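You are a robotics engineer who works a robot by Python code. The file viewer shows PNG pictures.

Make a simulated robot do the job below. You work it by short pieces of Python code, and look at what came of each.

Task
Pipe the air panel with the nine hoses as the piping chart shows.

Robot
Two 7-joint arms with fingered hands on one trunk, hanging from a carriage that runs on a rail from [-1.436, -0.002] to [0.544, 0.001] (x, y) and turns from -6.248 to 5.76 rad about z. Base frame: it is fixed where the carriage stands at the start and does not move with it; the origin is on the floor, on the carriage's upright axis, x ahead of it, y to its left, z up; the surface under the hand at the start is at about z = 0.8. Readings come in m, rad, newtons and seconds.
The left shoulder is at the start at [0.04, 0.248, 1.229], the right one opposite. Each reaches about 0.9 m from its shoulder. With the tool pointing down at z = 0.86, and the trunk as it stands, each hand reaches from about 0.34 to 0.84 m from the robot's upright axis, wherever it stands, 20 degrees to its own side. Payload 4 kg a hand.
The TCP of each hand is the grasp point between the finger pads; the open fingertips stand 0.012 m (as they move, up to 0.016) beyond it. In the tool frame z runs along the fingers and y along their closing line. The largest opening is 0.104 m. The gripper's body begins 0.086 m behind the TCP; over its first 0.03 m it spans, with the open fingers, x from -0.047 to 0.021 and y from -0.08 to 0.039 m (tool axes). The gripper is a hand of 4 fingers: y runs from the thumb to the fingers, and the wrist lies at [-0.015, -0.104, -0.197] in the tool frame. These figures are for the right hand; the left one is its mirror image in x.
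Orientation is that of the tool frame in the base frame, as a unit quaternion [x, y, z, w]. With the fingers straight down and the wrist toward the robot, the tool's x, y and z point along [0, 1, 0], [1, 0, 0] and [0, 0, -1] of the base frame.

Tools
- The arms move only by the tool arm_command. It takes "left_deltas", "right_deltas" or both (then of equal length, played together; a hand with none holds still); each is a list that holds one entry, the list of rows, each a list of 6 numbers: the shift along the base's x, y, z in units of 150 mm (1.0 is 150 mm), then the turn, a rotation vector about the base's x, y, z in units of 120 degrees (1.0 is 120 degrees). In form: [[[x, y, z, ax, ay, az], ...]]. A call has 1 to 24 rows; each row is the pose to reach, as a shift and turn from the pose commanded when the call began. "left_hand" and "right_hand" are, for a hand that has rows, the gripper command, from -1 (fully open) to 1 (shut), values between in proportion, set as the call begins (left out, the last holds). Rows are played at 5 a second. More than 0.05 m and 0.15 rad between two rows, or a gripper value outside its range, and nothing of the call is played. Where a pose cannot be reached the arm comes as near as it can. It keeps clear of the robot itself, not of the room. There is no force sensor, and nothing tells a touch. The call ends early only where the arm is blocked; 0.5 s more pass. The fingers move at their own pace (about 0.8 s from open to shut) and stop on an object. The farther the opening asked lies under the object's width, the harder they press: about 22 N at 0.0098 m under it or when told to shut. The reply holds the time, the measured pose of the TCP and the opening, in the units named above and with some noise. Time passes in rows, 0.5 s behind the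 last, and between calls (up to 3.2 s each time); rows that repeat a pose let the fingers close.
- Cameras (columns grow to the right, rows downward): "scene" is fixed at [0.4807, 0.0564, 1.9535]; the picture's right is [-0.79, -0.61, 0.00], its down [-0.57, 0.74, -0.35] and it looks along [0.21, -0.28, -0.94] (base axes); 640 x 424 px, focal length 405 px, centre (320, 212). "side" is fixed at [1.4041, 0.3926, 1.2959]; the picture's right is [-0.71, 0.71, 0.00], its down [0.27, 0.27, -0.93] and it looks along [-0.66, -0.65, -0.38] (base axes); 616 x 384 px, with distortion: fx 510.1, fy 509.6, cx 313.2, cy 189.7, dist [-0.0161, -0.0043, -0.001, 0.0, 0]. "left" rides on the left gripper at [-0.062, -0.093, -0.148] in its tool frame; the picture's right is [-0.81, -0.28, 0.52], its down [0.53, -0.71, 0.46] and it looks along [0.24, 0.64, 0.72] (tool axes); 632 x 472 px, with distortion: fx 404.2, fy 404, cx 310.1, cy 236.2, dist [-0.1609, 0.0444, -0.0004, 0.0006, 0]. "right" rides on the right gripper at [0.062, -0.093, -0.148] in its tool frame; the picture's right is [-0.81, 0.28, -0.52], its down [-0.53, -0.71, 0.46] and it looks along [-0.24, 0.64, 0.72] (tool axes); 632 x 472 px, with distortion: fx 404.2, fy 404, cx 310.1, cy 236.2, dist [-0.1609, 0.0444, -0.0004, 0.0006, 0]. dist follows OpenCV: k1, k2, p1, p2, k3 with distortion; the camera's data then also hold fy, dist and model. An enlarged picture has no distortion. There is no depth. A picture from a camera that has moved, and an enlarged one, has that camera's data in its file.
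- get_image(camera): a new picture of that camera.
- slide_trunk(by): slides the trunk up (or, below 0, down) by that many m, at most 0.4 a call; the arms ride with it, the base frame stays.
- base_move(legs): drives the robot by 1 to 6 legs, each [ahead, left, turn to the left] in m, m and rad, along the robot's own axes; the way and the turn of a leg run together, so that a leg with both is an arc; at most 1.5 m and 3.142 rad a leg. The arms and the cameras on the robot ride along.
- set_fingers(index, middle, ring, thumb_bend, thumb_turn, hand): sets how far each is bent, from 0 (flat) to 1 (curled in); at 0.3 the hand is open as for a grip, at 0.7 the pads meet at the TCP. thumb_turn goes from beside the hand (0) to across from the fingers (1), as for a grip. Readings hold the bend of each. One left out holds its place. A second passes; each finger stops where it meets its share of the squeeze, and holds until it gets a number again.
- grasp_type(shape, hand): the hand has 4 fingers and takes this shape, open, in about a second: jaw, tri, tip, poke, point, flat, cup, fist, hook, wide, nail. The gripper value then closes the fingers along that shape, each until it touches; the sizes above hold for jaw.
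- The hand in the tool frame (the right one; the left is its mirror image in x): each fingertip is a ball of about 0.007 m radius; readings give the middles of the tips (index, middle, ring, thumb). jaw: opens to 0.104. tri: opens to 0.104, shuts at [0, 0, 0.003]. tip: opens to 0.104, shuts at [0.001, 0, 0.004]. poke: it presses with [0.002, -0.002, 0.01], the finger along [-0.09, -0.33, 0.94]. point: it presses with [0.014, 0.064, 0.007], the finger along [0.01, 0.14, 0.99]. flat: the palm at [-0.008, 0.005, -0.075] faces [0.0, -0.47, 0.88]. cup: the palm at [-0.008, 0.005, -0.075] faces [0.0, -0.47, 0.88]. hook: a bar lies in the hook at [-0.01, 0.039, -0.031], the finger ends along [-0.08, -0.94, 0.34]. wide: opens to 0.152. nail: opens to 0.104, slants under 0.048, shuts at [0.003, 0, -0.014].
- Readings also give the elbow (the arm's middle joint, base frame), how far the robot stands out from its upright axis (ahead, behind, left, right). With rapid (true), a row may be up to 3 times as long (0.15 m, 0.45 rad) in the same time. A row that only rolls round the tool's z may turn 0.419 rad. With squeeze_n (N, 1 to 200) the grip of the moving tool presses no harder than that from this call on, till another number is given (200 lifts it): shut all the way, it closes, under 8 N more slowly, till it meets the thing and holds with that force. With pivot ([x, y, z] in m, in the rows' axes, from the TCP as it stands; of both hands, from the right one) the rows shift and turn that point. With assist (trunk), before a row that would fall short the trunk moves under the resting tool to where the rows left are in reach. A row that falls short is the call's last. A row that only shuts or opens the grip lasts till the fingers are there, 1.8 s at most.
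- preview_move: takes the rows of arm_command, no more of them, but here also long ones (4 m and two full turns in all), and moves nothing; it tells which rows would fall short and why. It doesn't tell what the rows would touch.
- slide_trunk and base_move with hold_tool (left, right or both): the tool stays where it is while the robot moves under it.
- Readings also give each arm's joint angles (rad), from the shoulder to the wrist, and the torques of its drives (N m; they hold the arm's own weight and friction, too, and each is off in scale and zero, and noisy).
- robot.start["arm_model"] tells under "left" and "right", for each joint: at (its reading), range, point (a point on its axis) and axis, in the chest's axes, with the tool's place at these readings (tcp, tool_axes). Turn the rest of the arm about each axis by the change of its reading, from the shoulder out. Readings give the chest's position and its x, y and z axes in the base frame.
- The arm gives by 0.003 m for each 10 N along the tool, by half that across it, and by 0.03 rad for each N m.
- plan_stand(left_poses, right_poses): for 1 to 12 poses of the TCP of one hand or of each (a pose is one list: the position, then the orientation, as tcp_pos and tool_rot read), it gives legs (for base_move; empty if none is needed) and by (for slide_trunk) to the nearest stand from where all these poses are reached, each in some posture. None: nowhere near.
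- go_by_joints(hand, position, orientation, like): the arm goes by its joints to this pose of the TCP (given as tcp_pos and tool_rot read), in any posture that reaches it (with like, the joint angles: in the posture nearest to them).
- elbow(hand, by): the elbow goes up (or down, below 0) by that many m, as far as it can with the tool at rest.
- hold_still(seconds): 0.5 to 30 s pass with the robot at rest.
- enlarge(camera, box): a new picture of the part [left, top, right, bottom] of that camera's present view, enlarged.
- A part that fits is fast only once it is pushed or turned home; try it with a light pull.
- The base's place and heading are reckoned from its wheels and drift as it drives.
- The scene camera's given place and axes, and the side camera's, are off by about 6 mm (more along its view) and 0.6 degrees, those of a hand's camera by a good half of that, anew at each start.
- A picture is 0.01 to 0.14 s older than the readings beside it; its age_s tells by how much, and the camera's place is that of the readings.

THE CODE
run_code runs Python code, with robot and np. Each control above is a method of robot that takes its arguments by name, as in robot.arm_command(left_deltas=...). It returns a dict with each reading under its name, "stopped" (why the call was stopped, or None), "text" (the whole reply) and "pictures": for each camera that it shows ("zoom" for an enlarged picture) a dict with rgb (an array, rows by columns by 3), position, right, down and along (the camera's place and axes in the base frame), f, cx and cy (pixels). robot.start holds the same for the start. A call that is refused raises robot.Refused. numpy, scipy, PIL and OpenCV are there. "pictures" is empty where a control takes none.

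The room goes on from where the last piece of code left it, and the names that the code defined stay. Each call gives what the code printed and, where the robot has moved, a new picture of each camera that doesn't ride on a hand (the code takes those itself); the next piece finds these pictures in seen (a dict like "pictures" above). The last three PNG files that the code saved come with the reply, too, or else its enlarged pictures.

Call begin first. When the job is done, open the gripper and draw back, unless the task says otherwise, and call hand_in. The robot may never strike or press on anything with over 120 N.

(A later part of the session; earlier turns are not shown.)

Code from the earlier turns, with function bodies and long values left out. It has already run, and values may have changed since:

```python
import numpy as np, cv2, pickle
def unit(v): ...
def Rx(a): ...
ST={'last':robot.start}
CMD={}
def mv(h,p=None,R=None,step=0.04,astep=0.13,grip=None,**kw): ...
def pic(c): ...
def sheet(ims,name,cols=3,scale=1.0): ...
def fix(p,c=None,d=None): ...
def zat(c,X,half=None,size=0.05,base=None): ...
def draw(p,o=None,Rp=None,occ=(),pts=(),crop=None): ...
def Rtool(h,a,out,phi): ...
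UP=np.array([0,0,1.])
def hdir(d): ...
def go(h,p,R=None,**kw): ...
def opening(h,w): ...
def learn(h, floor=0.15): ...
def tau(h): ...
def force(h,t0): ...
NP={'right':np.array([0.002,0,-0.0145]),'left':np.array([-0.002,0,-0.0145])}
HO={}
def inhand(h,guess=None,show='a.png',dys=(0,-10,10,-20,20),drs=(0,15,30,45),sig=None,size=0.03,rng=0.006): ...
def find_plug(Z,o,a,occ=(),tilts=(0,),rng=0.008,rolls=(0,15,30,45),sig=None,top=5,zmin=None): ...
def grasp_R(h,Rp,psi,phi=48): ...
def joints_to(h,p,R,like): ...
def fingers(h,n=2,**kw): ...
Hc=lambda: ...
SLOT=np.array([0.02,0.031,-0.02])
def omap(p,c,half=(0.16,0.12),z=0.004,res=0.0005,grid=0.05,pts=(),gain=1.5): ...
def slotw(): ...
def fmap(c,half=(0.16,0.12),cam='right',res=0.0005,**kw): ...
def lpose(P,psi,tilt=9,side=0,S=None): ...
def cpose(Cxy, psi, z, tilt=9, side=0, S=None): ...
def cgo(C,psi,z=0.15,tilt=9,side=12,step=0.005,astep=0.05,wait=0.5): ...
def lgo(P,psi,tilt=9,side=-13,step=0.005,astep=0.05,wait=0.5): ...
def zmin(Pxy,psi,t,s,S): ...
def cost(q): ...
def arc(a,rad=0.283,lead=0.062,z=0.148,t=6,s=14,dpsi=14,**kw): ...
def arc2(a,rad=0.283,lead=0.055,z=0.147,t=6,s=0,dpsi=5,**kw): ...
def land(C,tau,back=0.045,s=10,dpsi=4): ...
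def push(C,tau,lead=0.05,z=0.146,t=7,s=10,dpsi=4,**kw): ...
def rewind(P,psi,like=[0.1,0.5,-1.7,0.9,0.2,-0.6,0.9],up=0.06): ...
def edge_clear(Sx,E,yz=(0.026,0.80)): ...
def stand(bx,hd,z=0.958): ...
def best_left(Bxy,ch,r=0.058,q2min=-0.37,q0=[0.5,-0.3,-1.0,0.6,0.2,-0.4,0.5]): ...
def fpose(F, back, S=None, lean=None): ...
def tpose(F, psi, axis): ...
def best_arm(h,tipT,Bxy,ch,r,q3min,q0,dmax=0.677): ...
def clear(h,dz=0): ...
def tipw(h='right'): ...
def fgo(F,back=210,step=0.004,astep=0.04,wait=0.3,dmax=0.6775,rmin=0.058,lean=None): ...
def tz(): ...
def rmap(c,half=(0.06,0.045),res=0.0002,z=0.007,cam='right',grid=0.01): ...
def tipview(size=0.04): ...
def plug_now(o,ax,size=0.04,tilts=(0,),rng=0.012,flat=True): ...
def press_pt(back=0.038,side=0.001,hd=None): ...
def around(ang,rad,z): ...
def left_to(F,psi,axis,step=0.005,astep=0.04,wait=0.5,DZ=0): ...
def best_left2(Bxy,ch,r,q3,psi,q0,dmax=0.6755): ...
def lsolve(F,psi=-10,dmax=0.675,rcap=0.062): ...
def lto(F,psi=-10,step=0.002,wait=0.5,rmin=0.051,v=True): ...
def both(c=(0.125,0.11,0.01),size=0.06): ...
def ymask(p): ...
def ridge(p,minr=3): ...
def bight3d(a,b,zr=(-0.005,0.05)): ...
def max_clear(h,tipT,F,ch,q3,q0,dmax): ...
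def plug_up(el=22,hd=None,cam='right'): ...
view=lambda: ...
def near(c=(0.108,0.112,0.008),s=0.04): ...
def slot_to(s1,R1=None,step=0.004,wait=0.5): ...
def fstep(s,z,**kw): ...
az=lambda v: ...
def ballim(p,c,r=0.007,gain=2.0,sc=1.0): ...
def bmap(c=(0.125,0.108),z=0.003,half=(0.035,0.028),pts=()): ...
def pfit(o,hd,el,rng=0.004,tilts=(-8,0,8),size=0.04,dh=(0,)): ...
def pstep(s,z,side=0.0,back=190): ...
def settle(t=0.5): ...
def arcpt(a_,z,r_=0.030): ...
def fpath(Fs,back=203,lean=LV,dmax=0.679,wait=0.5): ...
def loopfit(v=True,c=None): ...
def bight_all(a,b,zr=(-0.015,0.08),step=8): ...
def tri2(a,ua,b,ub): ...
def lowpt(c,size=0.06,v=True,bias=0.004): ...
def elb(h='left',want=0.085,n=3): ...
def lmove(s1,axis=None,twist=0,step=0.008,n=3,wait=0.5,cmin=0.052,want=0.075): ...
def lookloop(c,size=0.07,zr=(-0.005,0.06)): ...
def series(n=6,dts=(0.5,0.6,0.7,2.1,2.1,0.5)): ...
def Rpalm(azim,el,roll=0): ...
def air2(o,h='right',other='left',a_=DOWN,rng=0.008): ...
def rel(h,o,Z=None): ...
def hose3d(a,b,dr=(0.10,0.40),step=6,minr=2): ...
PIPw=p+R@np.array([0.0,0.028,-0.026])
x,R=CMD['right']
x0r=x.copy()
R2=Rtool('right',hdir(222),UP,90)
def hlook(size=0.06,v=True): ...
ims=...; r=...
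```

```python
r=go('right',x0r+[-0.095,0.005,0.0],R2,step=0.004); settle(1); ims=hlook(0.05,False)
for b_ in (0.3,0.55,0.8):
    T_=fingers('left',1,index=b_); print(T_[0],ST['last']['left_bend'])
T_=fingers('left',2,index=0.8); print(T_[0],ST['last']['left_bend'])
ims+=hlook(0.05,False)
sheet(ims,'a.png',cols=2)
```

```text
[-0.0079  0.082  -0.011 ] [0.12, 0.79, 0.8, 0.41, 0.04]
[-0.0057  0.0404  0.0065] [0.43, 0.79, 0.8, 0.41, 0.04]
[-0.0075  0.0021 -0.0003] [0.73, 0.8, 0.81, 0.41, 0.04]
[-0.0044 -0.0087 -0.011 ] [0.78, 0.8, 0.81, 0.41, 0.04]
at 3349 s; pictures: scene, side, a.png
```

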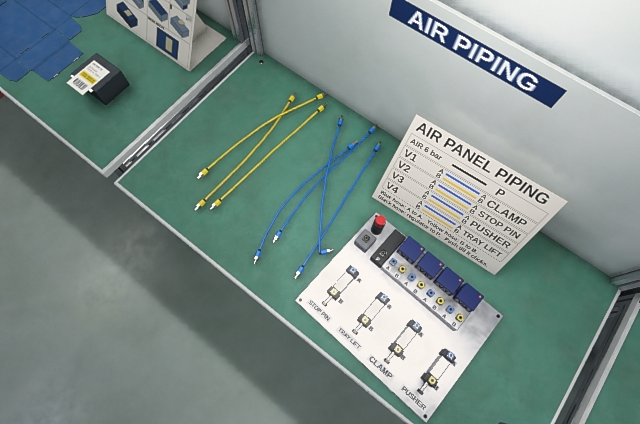

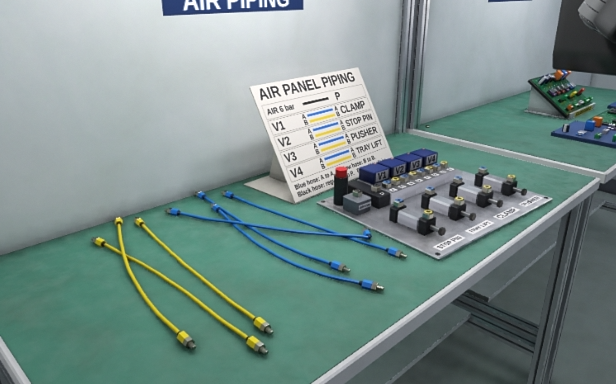

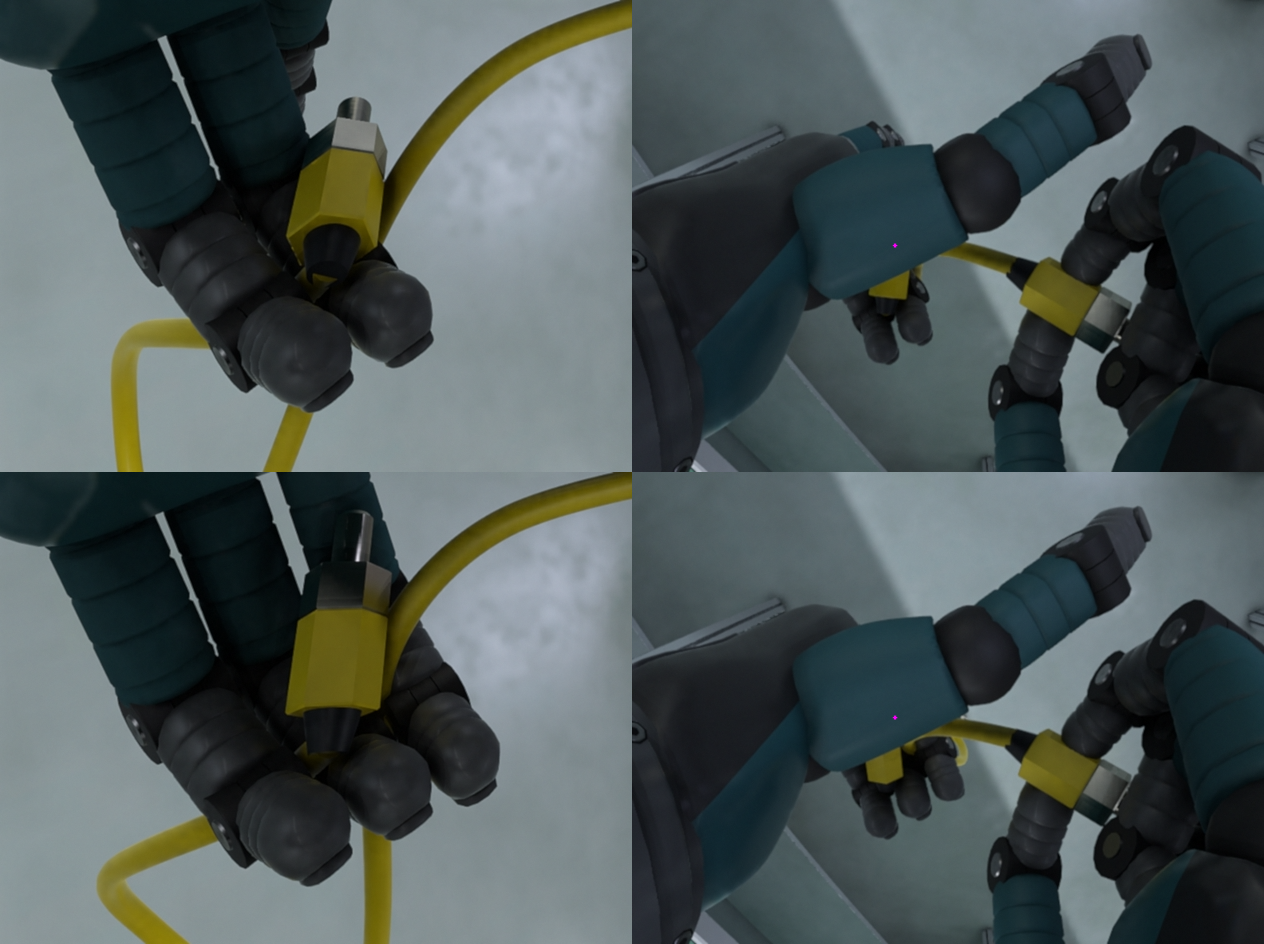

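```python
ims=[]
for d_ in ([-0.102,-0.012,-0.010],[-0.106,-0.026,-0.022]):
    r=go('right',x0r+d_,R2,step=0.003); settle(1); ims+=hlook(0.06,False); print(ST['last']['left_bend'],ST['last']['right_opening'])
sheet(ims,'a.png',cols=2)
```

```text
[0.78, 0.8, 0.81, 0.41, 0.04] 0.0071
[0.78, 0.8, 0.81, 0.41, 0.03] 0.0073
at 3355 s; pictures: scene, side, a.png
```

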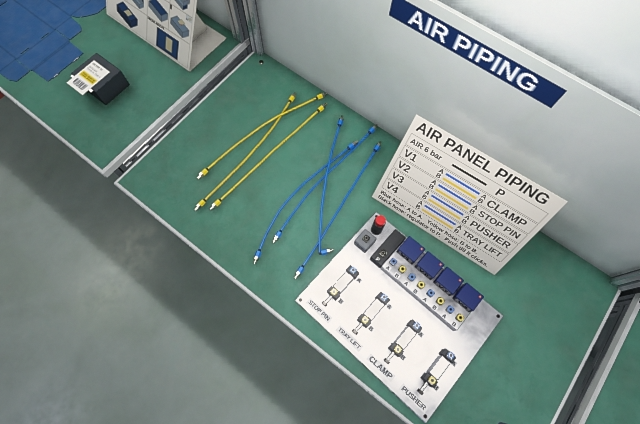

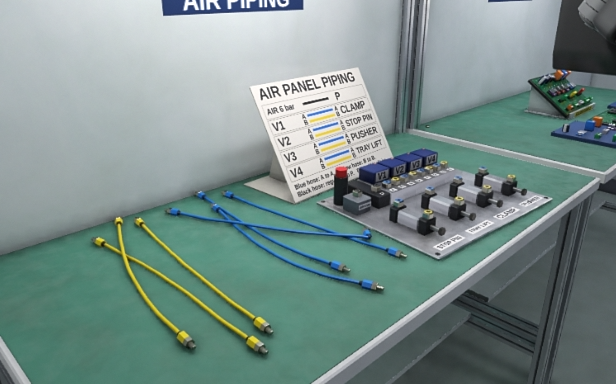

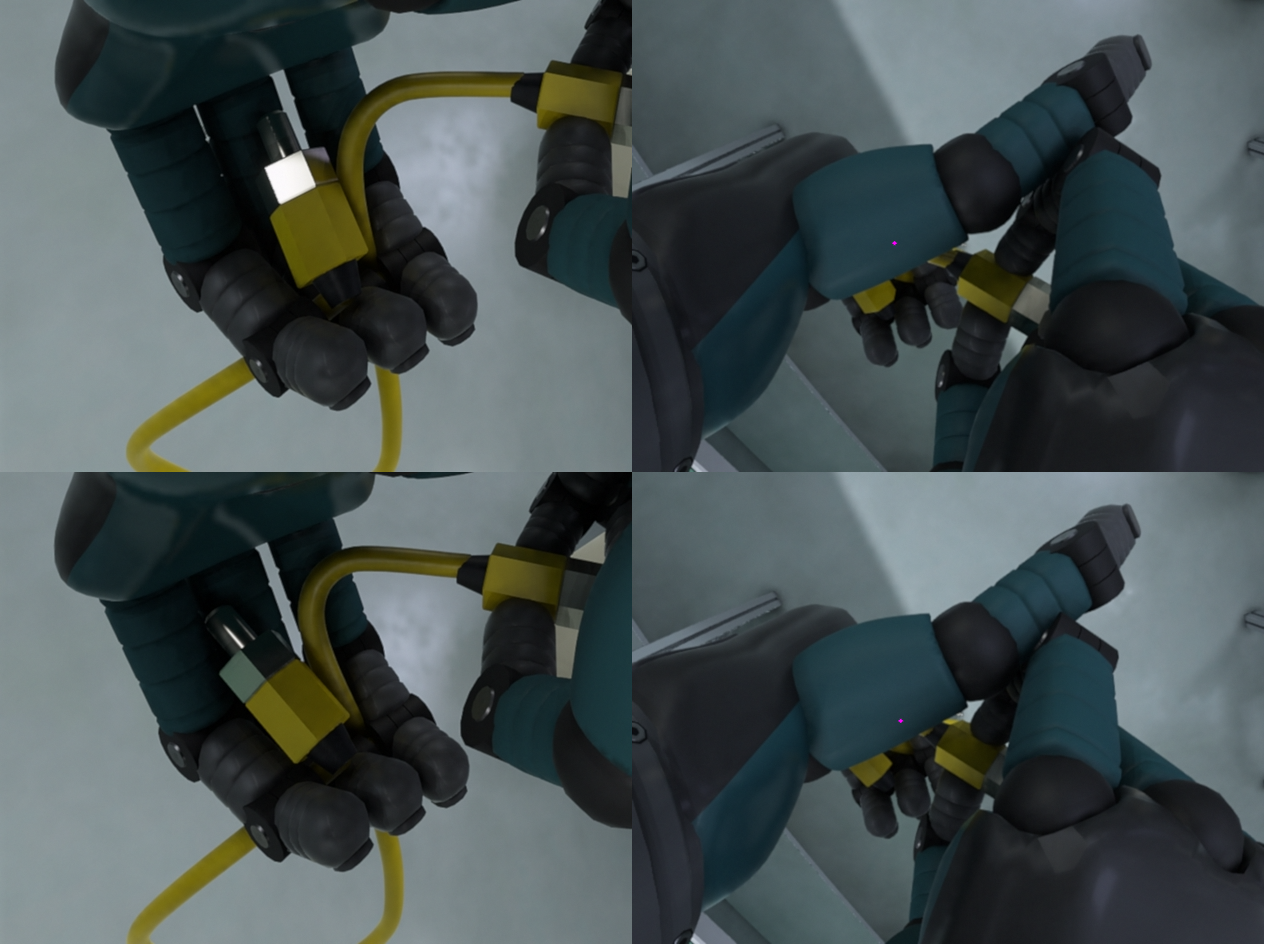

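```python
r=go('right',x0r+[-0.098,-0.028,-0.020],R2,step=0.004); ims=[]
for b_ in (0.62,0.5):
    T_=fingers('left',1,index=b_); settle(1); print(T_[0],ST['last']['left_bend']); ims+=hlook(0.06,False)
sheet(ims,'a.png',cols=2)
```

```text
[-0.0058  0.0101  0.0009] [0.67, 0.78, 0.81, 0.41, 0.04]
[-0.0057  0.0307  0.0041] [0.51, 0.78, 0.81, 0.41, 0.04]
at 3362 s; pictures: scene, side, a.png
```

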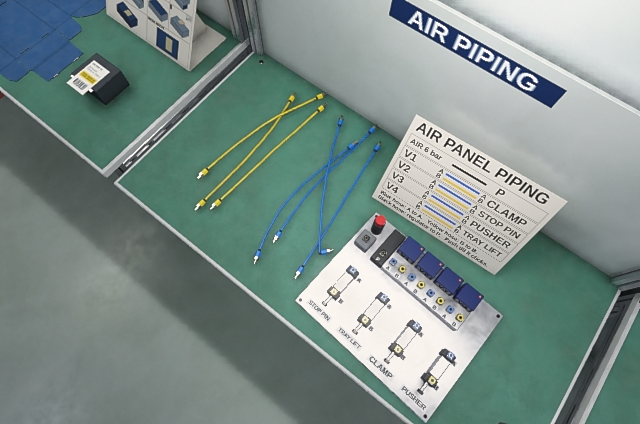

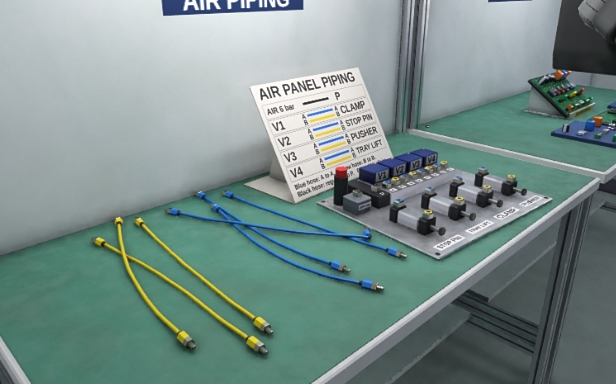

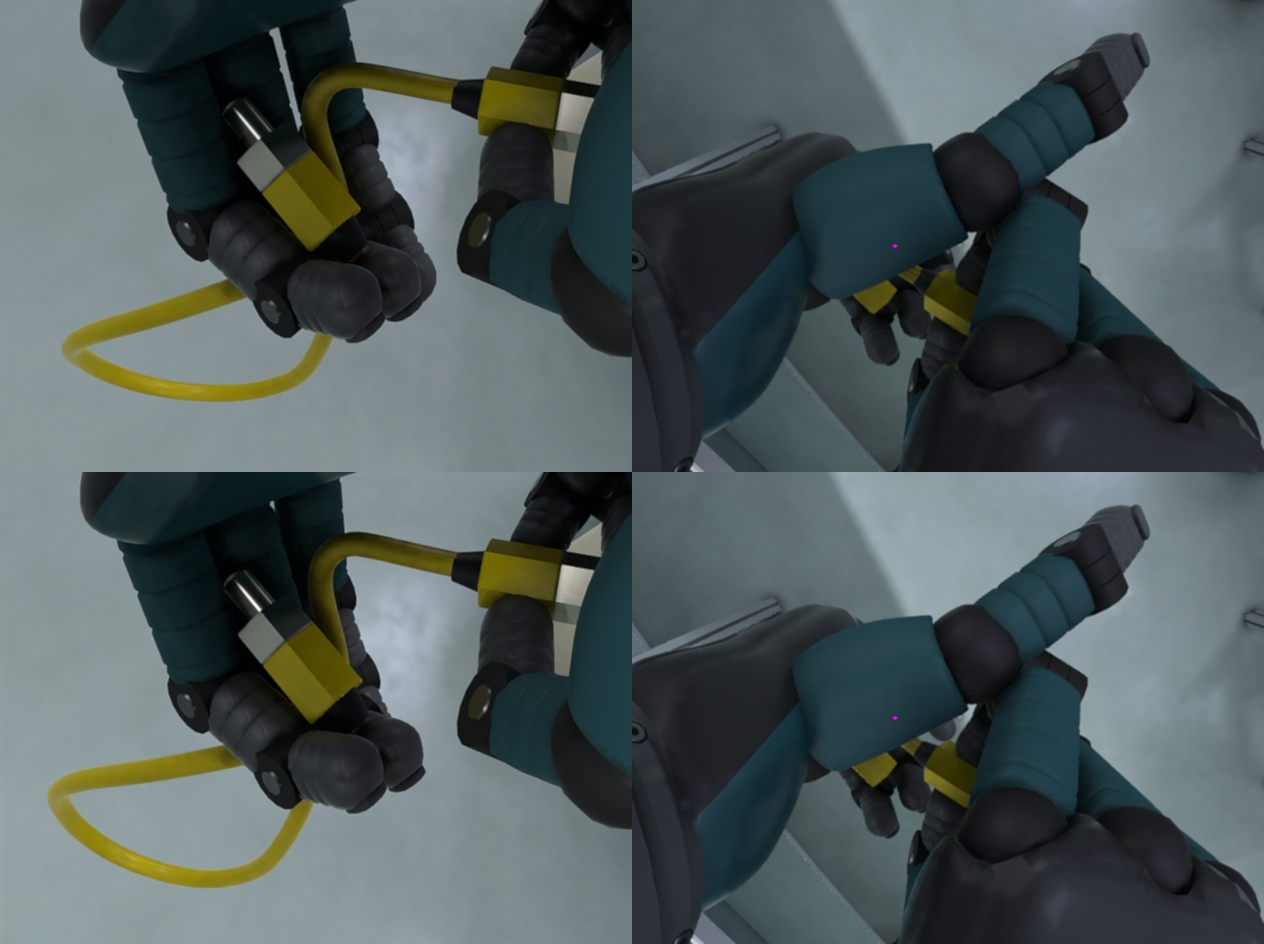

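```python
ims=[]
for b_ in (0.35,0.2):
    T_=fingers('left',1,index=b_); settle(1); print(T_[0],ST['last']['left_bend']); ims+=hlook(0.06,False)[:1]
a=fix(pic('right')); ims+=[a,pic('left')]
sheet(ims,'a.png',cols=2)
```

```text
[-0.0057  0.0504  0.0048] [0.35, 0.79, 0.81, 0.41, 0.04]
[-0.0068  0.0708 -0.0018] [0.22, 0.79, 0.81, 0.41, 0.04]
at 3369 s; pictures: scene, side, a.png
```

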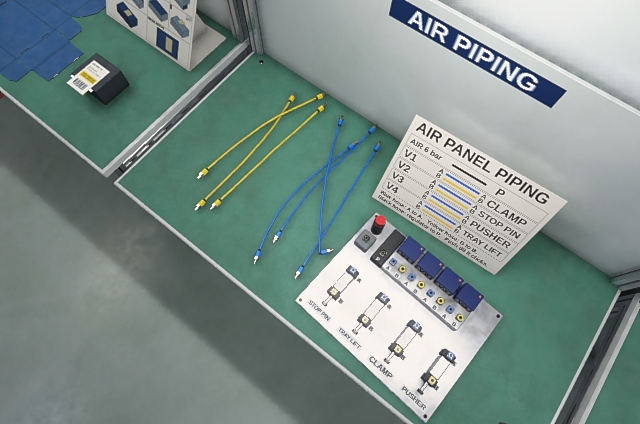

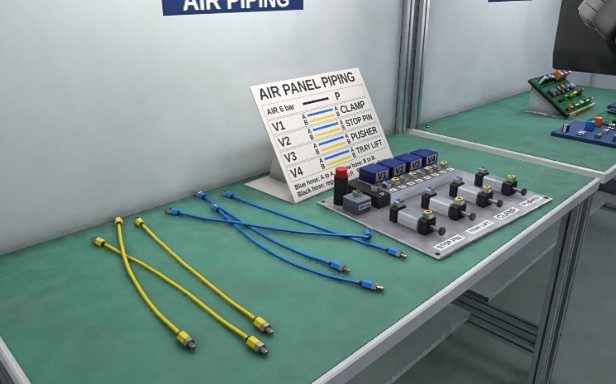

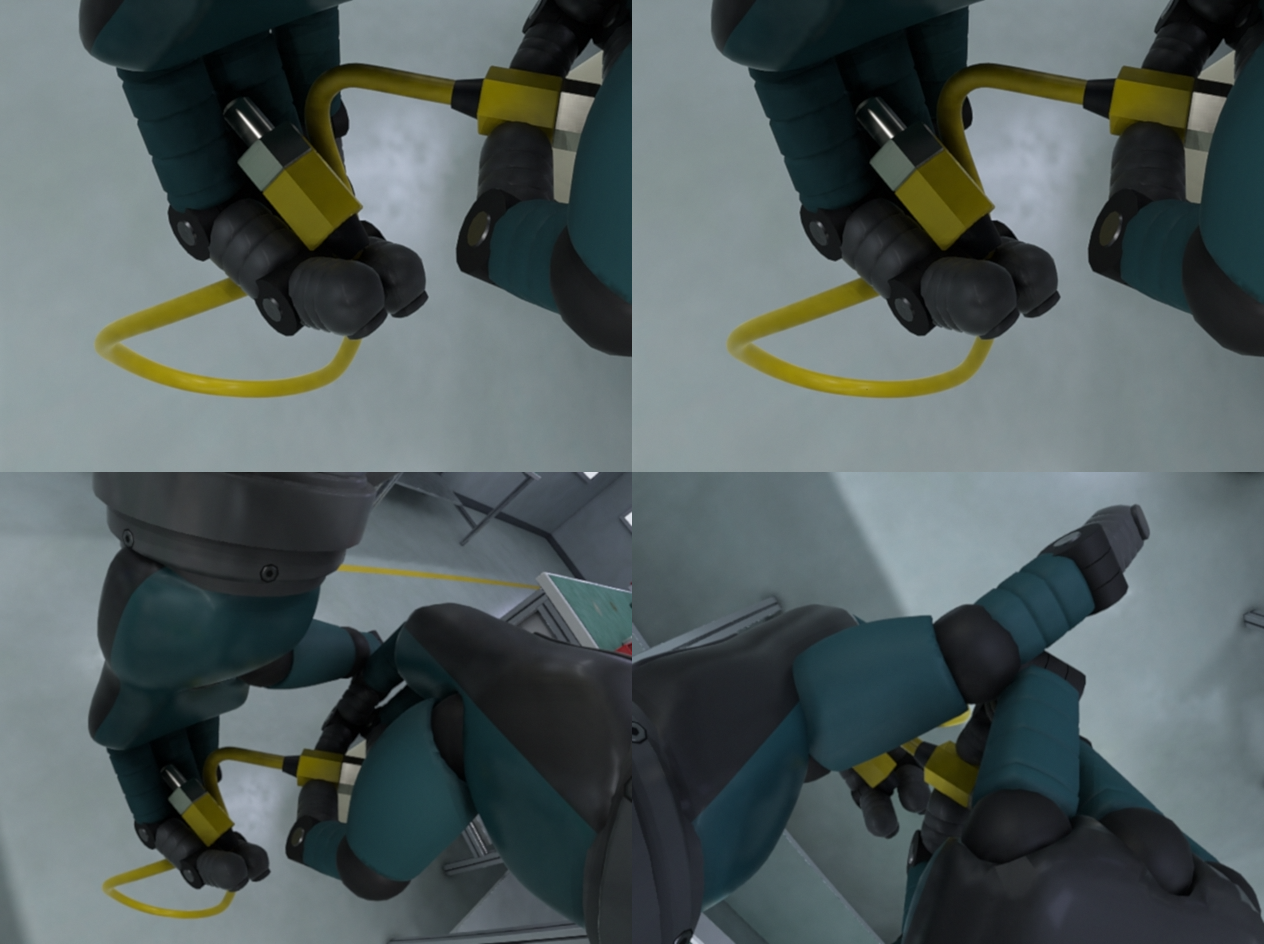

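```python
for b_ in (0.5,0.8,0.8): T_=fingers('left',1,index=b_)
print(T_[0],ST['last']['left_bend']); ims=hlook(0.06,False)[:1]
mv('right',grip=opening('right',0.03)); settle(1); ims+=hlook(0.06,False)[:1]
x,R=CMD['right']; r=go('right',x+[0.02,0.01,0.03],R,step=0.008); r=go('right',x+[0.07,0.02,0.03],R,step=0.015); settle(1)
ims+=[zat('right',PIPw+[0.01,0,-0.02],size=0.09),pic('left')]; print(ST['last']['left_bend'])
sheet(ims,'a.png',cols=2)
```

```text
[-0.0071  0.013   0.0069] [0.59, 0.79, 0.81, 0.41, 0.04]
[0.6, 0.79, 0.81, 0.41, 0.04]
at 3379 s; pictures: scene, side, a.png
```

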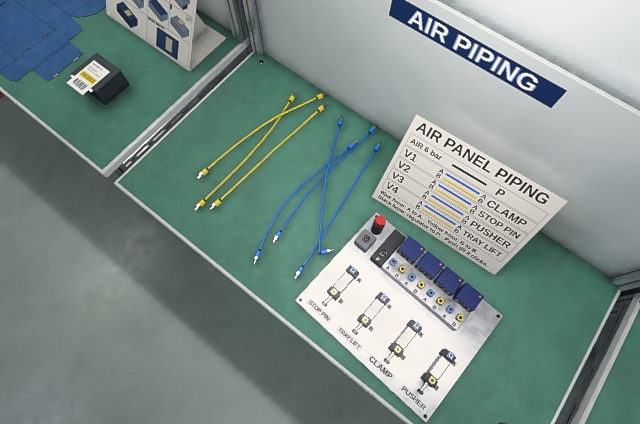

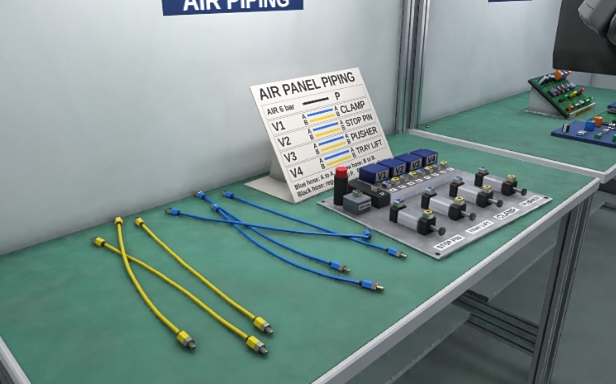

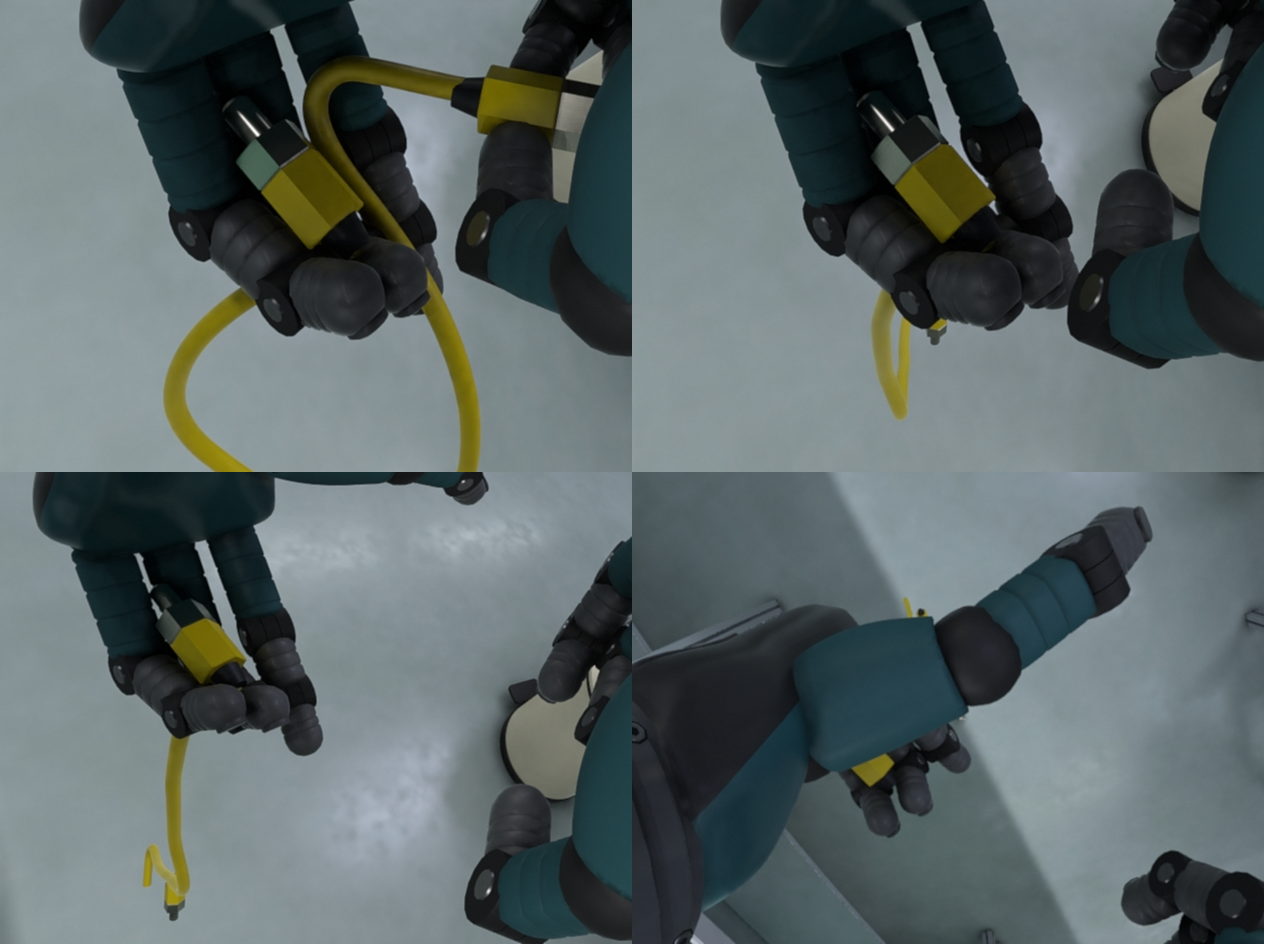

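```python
x,R=CMD['right']; r=go('right',x+[0.12,0.0,-0.03],R,step=0.03)
fingers('left',1,index=0.78)
R1=Rpalm(25,-40); s1=np.array([0.0,0.40,1.14])
r=go('left',s1-R1@SLOT,R1,step=0.02,astep=0.06); print(r['left_joint angles'],tz(),r['left_bend'])
x,R=CMD['right']; r=go('right',x+[0.08,0.0,-0.08],R,step=0.03)
Rg=Rtool('right',UP,hdir(0),90); joints_to('right',np.array([0.17,0.42,0.72]),Rg,[0.6,0.53,-1.89,1.1,-2.07,-1.0,-1.71]); print(ST['last']['right_joint angles'],tz())
settle(2); sheet([pic('left'),pic('right')],'a.png')
```

```text
[1.676, 0.84, -1.576, 2.316, -1.773, 0.747, 0.396] 1.2605 [0.78, 0.79, 0.81, 0.41, 0.04]
[0.569, 0.731, -1.873, 0.969, -2.18, -1.206, -1.475] 1.2605
at 3396 s; pictures: scene, side, a.png
```

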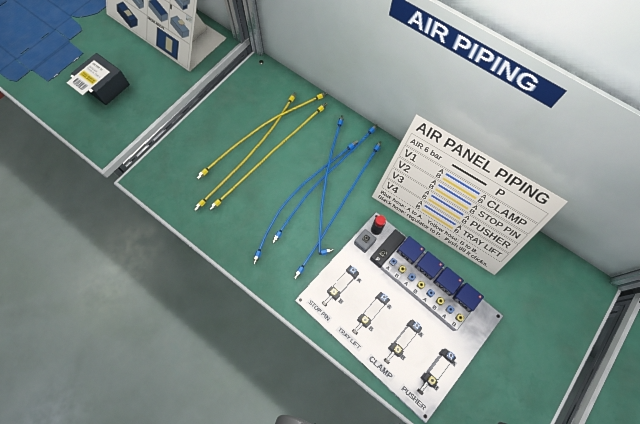

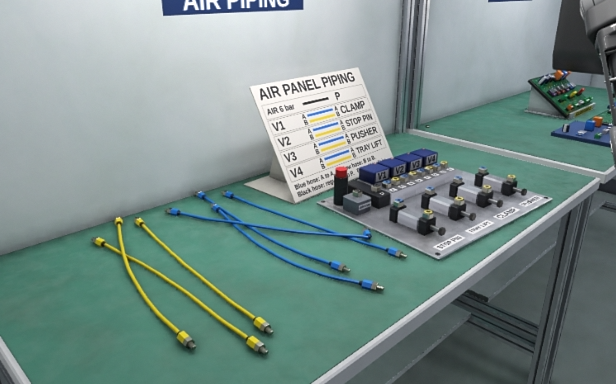

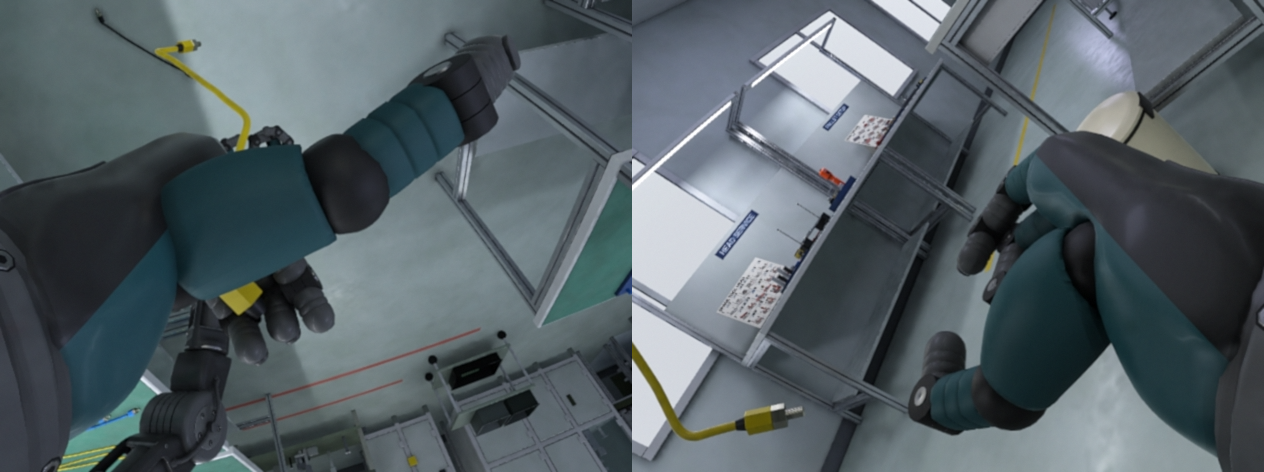

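```python
a=fix(pic('right')); b=fix(pic('left'))
T1_=tri2(a,(171,411),b,(201,42)); T2_=tri2(a,(106,425),b,(173,49)); K_=tri2(a,(58,436),b,(158,51)); print(np.round(T1_,4),np.round(T2_,4),np.round(K_,4))
ax_=unit(T1_[0]-T2_[0]); print(ax_,np.linalg.norm(T1_[0]-T2_[0]))
Z=zat('right',(T1_[0]+T2_[0])/2,size=0.045); o1,Q,s=find_plug(Z,T1_[0]-ax_*0.012,ax_,(),tilts=(-12,0,12),rng=0.006); print(o1,Q[:,2],s)
sheet([draw(Z,o1,Q),draw(zat('left',o1,size=0.06),o1,Q)],'a.png')
```

```text
[[0.022  0.3865 0.7312]
 [0.0234 0.3934 0.7312]] [[0.0118 0.3618 0.7642]
 [0.0117 0.3609 0.7643]] [[0.0019 0.3439 0.7871]
 [0.002  0.3468 0.7867]]
[ 0.2401  0.582  -0.7769] 0.04251397035766624
[0.0246 0.3827 0.7402] [ 0.3466  0.5623 -0.7508] 0.8163852922398052
at 3400 s; pictures: a.png
```

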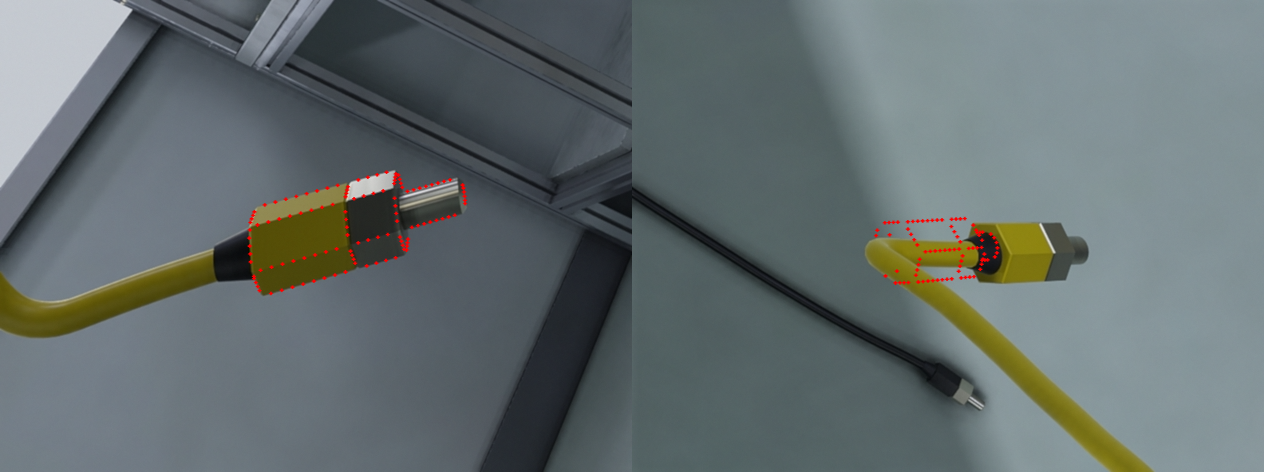

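```python
settle(4); ims=[]
for k in range(3):
    ims+=[draw(zat('right',o1,size=0.06),o1,Q),draw(zat('left',o1,size=0.06),o1,Q)]; settle(0.7)
sheet(ims,'a.png',cols=2,scale=0.7)
```

```text
at 3407 s; pictures: scene, side, a.png
```

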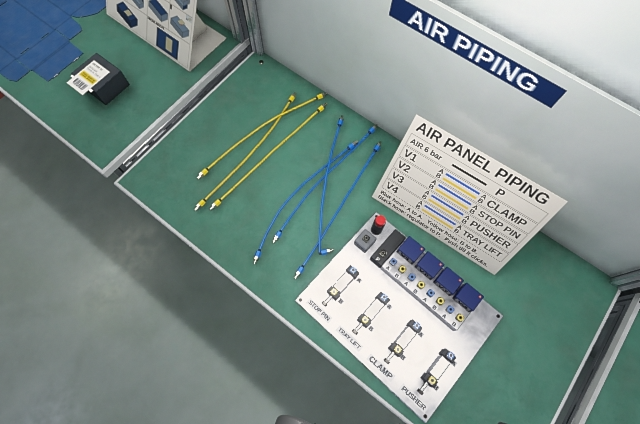

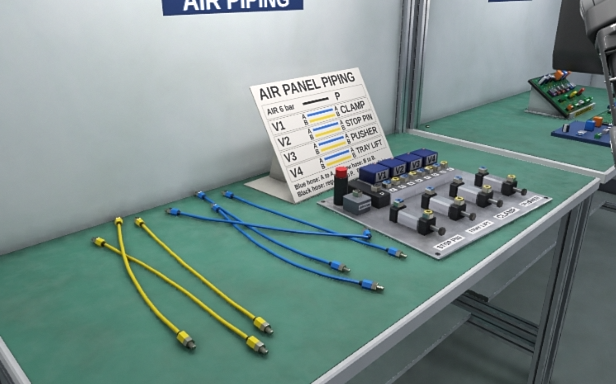

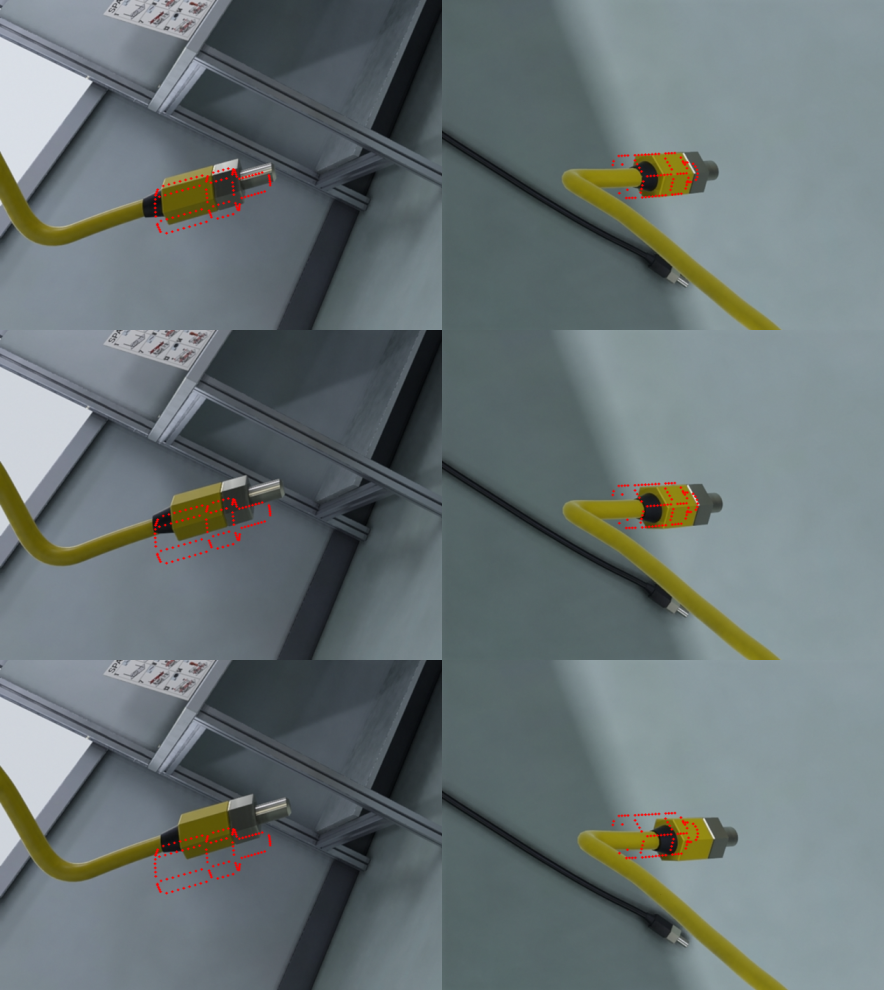

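```python
settle(20)
o1,Q,ims=air2(o1+[0,0.004,0],a_=Q[:,2],rng=0.012)
Rg=grasp_R('right',Q,0,90); Rg=Rtool('right',-Q[:,2],-Rg[:,2],90); print(np.round(Rg,2))
c=o1-Q[:,2]*0.016; g=c-Rg@NP['right']
r=go('right',g-Rg[:,2]*0.06,Rg,step=0.02,grip=opening('right',0.04)); print(r['right_joint angles']); learn('right'); settle(1)
o1,Q,i2=air2(o1,a_=Q[:,2]); sheet(ims+i2,'a.png',cols=2)
```

```text
mono [0.0272 0.3914 0.7397] [ 0.37  0.57 -0.74] 0.81 corner az 13.199999999999989
[[-0.37 -0.46 -0.81]
 [-0.57  0.8  -0.19]
 [ 0.74  0.39 -0.55]]
[0.853, 0.908, -1.911, 1.571, -2.414, -0.628, -2.157]
mono [0.0264 0.3935 0.7394] [ 0.42  0.56 -0.72] 0.83 corner az 30.099999999999994
at 3432 s; pictures: scene, side, a.png
```

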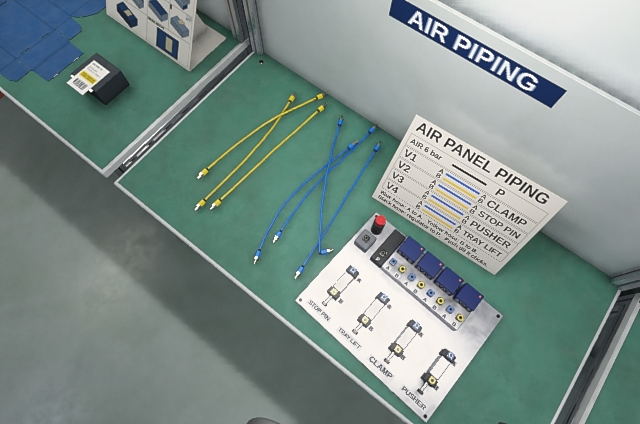

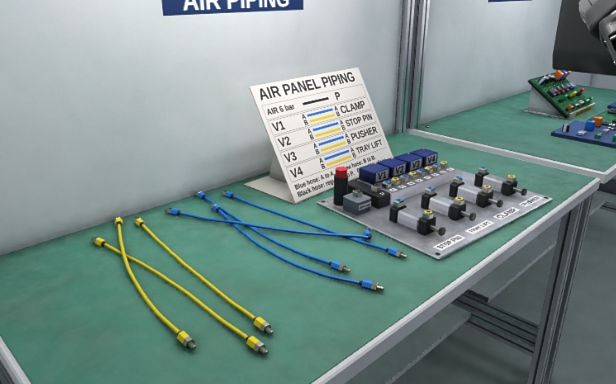

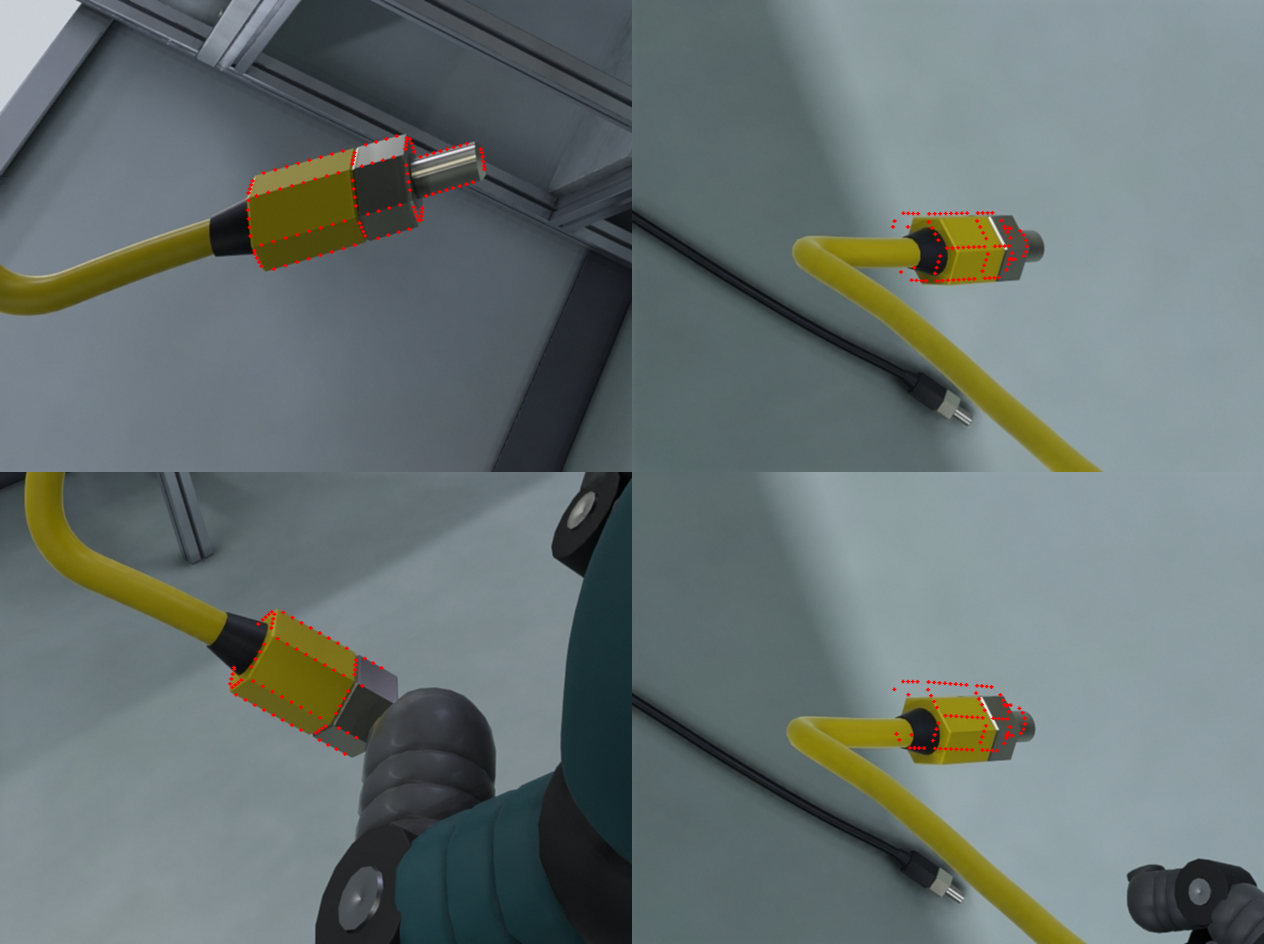

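```python
cr=rel('right',o1-Q[:,2]*0.016); print(np.round(cr*1000,1))
x,R=CMD['right']; r=go('right',x+R@(cr-NP['right']+[-0.002,-0.001,-0.001]),R,step=0.01); settle(1)
x,R=CMD['right']; HO['right']=(NP['right']+R.T@Q[:,2]*0.016,R.T@Q)
im1=inhand('right',None,None,dys=(0,),drs=(0,),rng=0.005)
d=HO['right'][0]-HO['right'][1][:,2]*0.016-NP['right']; print(np.round(d*1000,1))
if np.linalg.norm(d)<0.007:
    mv('right',x+R@d*0.8,R,step=0.005); HO['right']=(HO['right'][0]-d*0.8,HO['right'][1])
    mv('right',grip=opening('right',0.024),squeeze_n=6); mv('right',grip=opening('right',0.018)); mv('right',grip=1.0,squeeze_n=6); settle(); print(ST['last']['right_opening'])
    mv('right',grip=1.0,squeeze_n=200); settle(1); print(ST['last']['right_opening'],ST['last']['right_fingertips'])
im2=inhand('right',None,None,dys=(0,-10,10),drs=(0,20,40),rng=0.004)
sheet([im1,im2,zat('left',o1,size=0.04)],'a.png',cols=2)
```

```text
[ 1.4  0.8 46.5]
right pinch pt [  3.8  -1.4 -13.3] phi -93.7 skew -2.7 roll(30=flat) 30 score 0.81
[ 1.8 -1.4  1.2]
0.0089
0.0066 [[0.0039, 0.01, -0.0132], [-0.0076, -0.0019, -0.0596], [-0.0244, -0.0035, -0.0653], [0.0022, -0.0131, -0.0158]]
right pinch pt [  4.5  -4.1 -15.8] phi -93.3 skew 1.5 roll(30=flat) 36 score 0.82
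at 3442 s; pictures: scene, side, a.png
```

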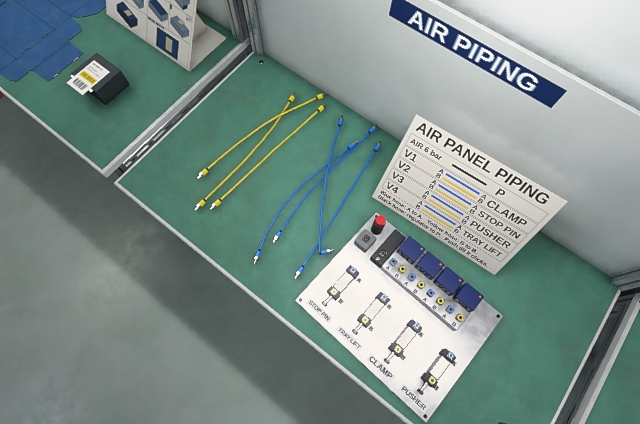

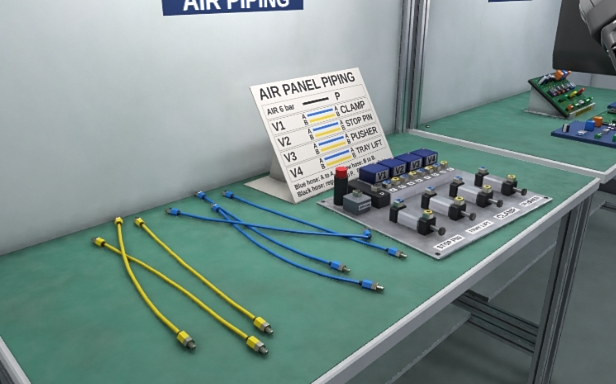

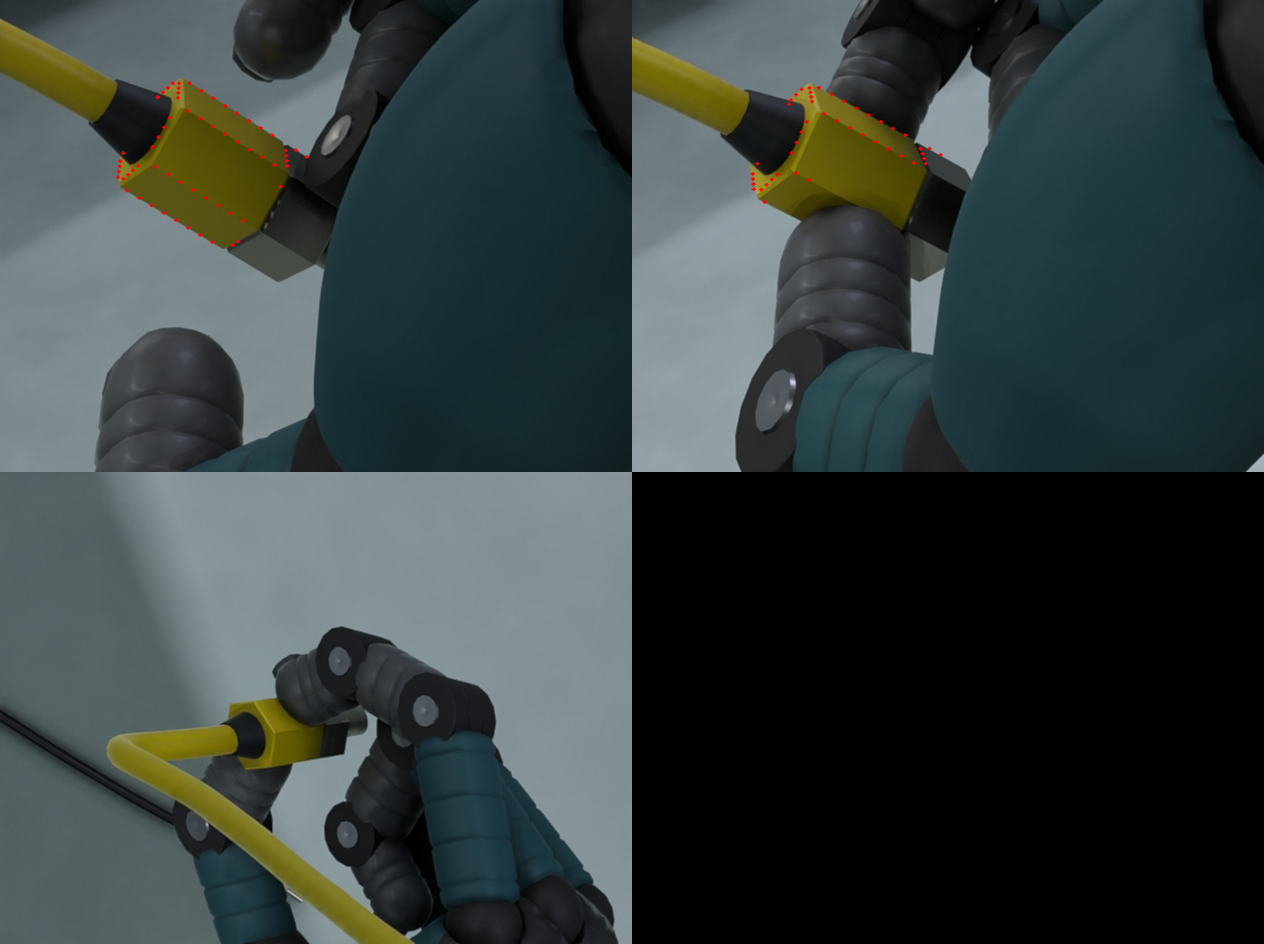

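```python
Rg=Rtool('right',UP,hdir(0),90); Rg=Rx(-8)@Rg
x,R=CMD['right']; pin=x+R@NP['right']; ims=[]
r=go('right',np.array([0.015,0.395,0.755])-Rg@NP['right'],Rg,step=0.01,astep=0.06); print(r['right_joint angles']); settle(1); tl=tau('left'); tr=tau('right')
ims.append(pic('right'))
for z_ in (0.740,0.730,0.724):
    r=mv('right',np.array([0.015,0.395,z_])-Rg@NP['right'],Rg,step=0.003); settle(0.5); ims.append(pic('right')); Fl=force('left',tl); print(z_,np.round(Fl,1),np.round(force('right',tr),1),r['left_bend'])
    if Fl[2]<-2.5: break
sheet(ims,'a.png',cols=2)
```

```text
[0.559, 0.682, -1.763, 1.391, -1.97, -0.799, -1.792]
0.74 [ 0.9  0.6 -0.8] [-1.8  1.3 -1.5] [0.78, 0.79, 0.81, 0.41, 0.04]
0.73 [ 0.4  0.4 -0.5] [-1.3  0.8 -0.8] [0.78, 0.79, 0.81, 0.41, 0.04]
0.724 [-1.1  0.4 -1.3] [-0.2  0.8  0.9] [0.78, 0.79, 0.81, 0.41, 0.04]
at 3451 s; pictures: scene, side, a.png
```

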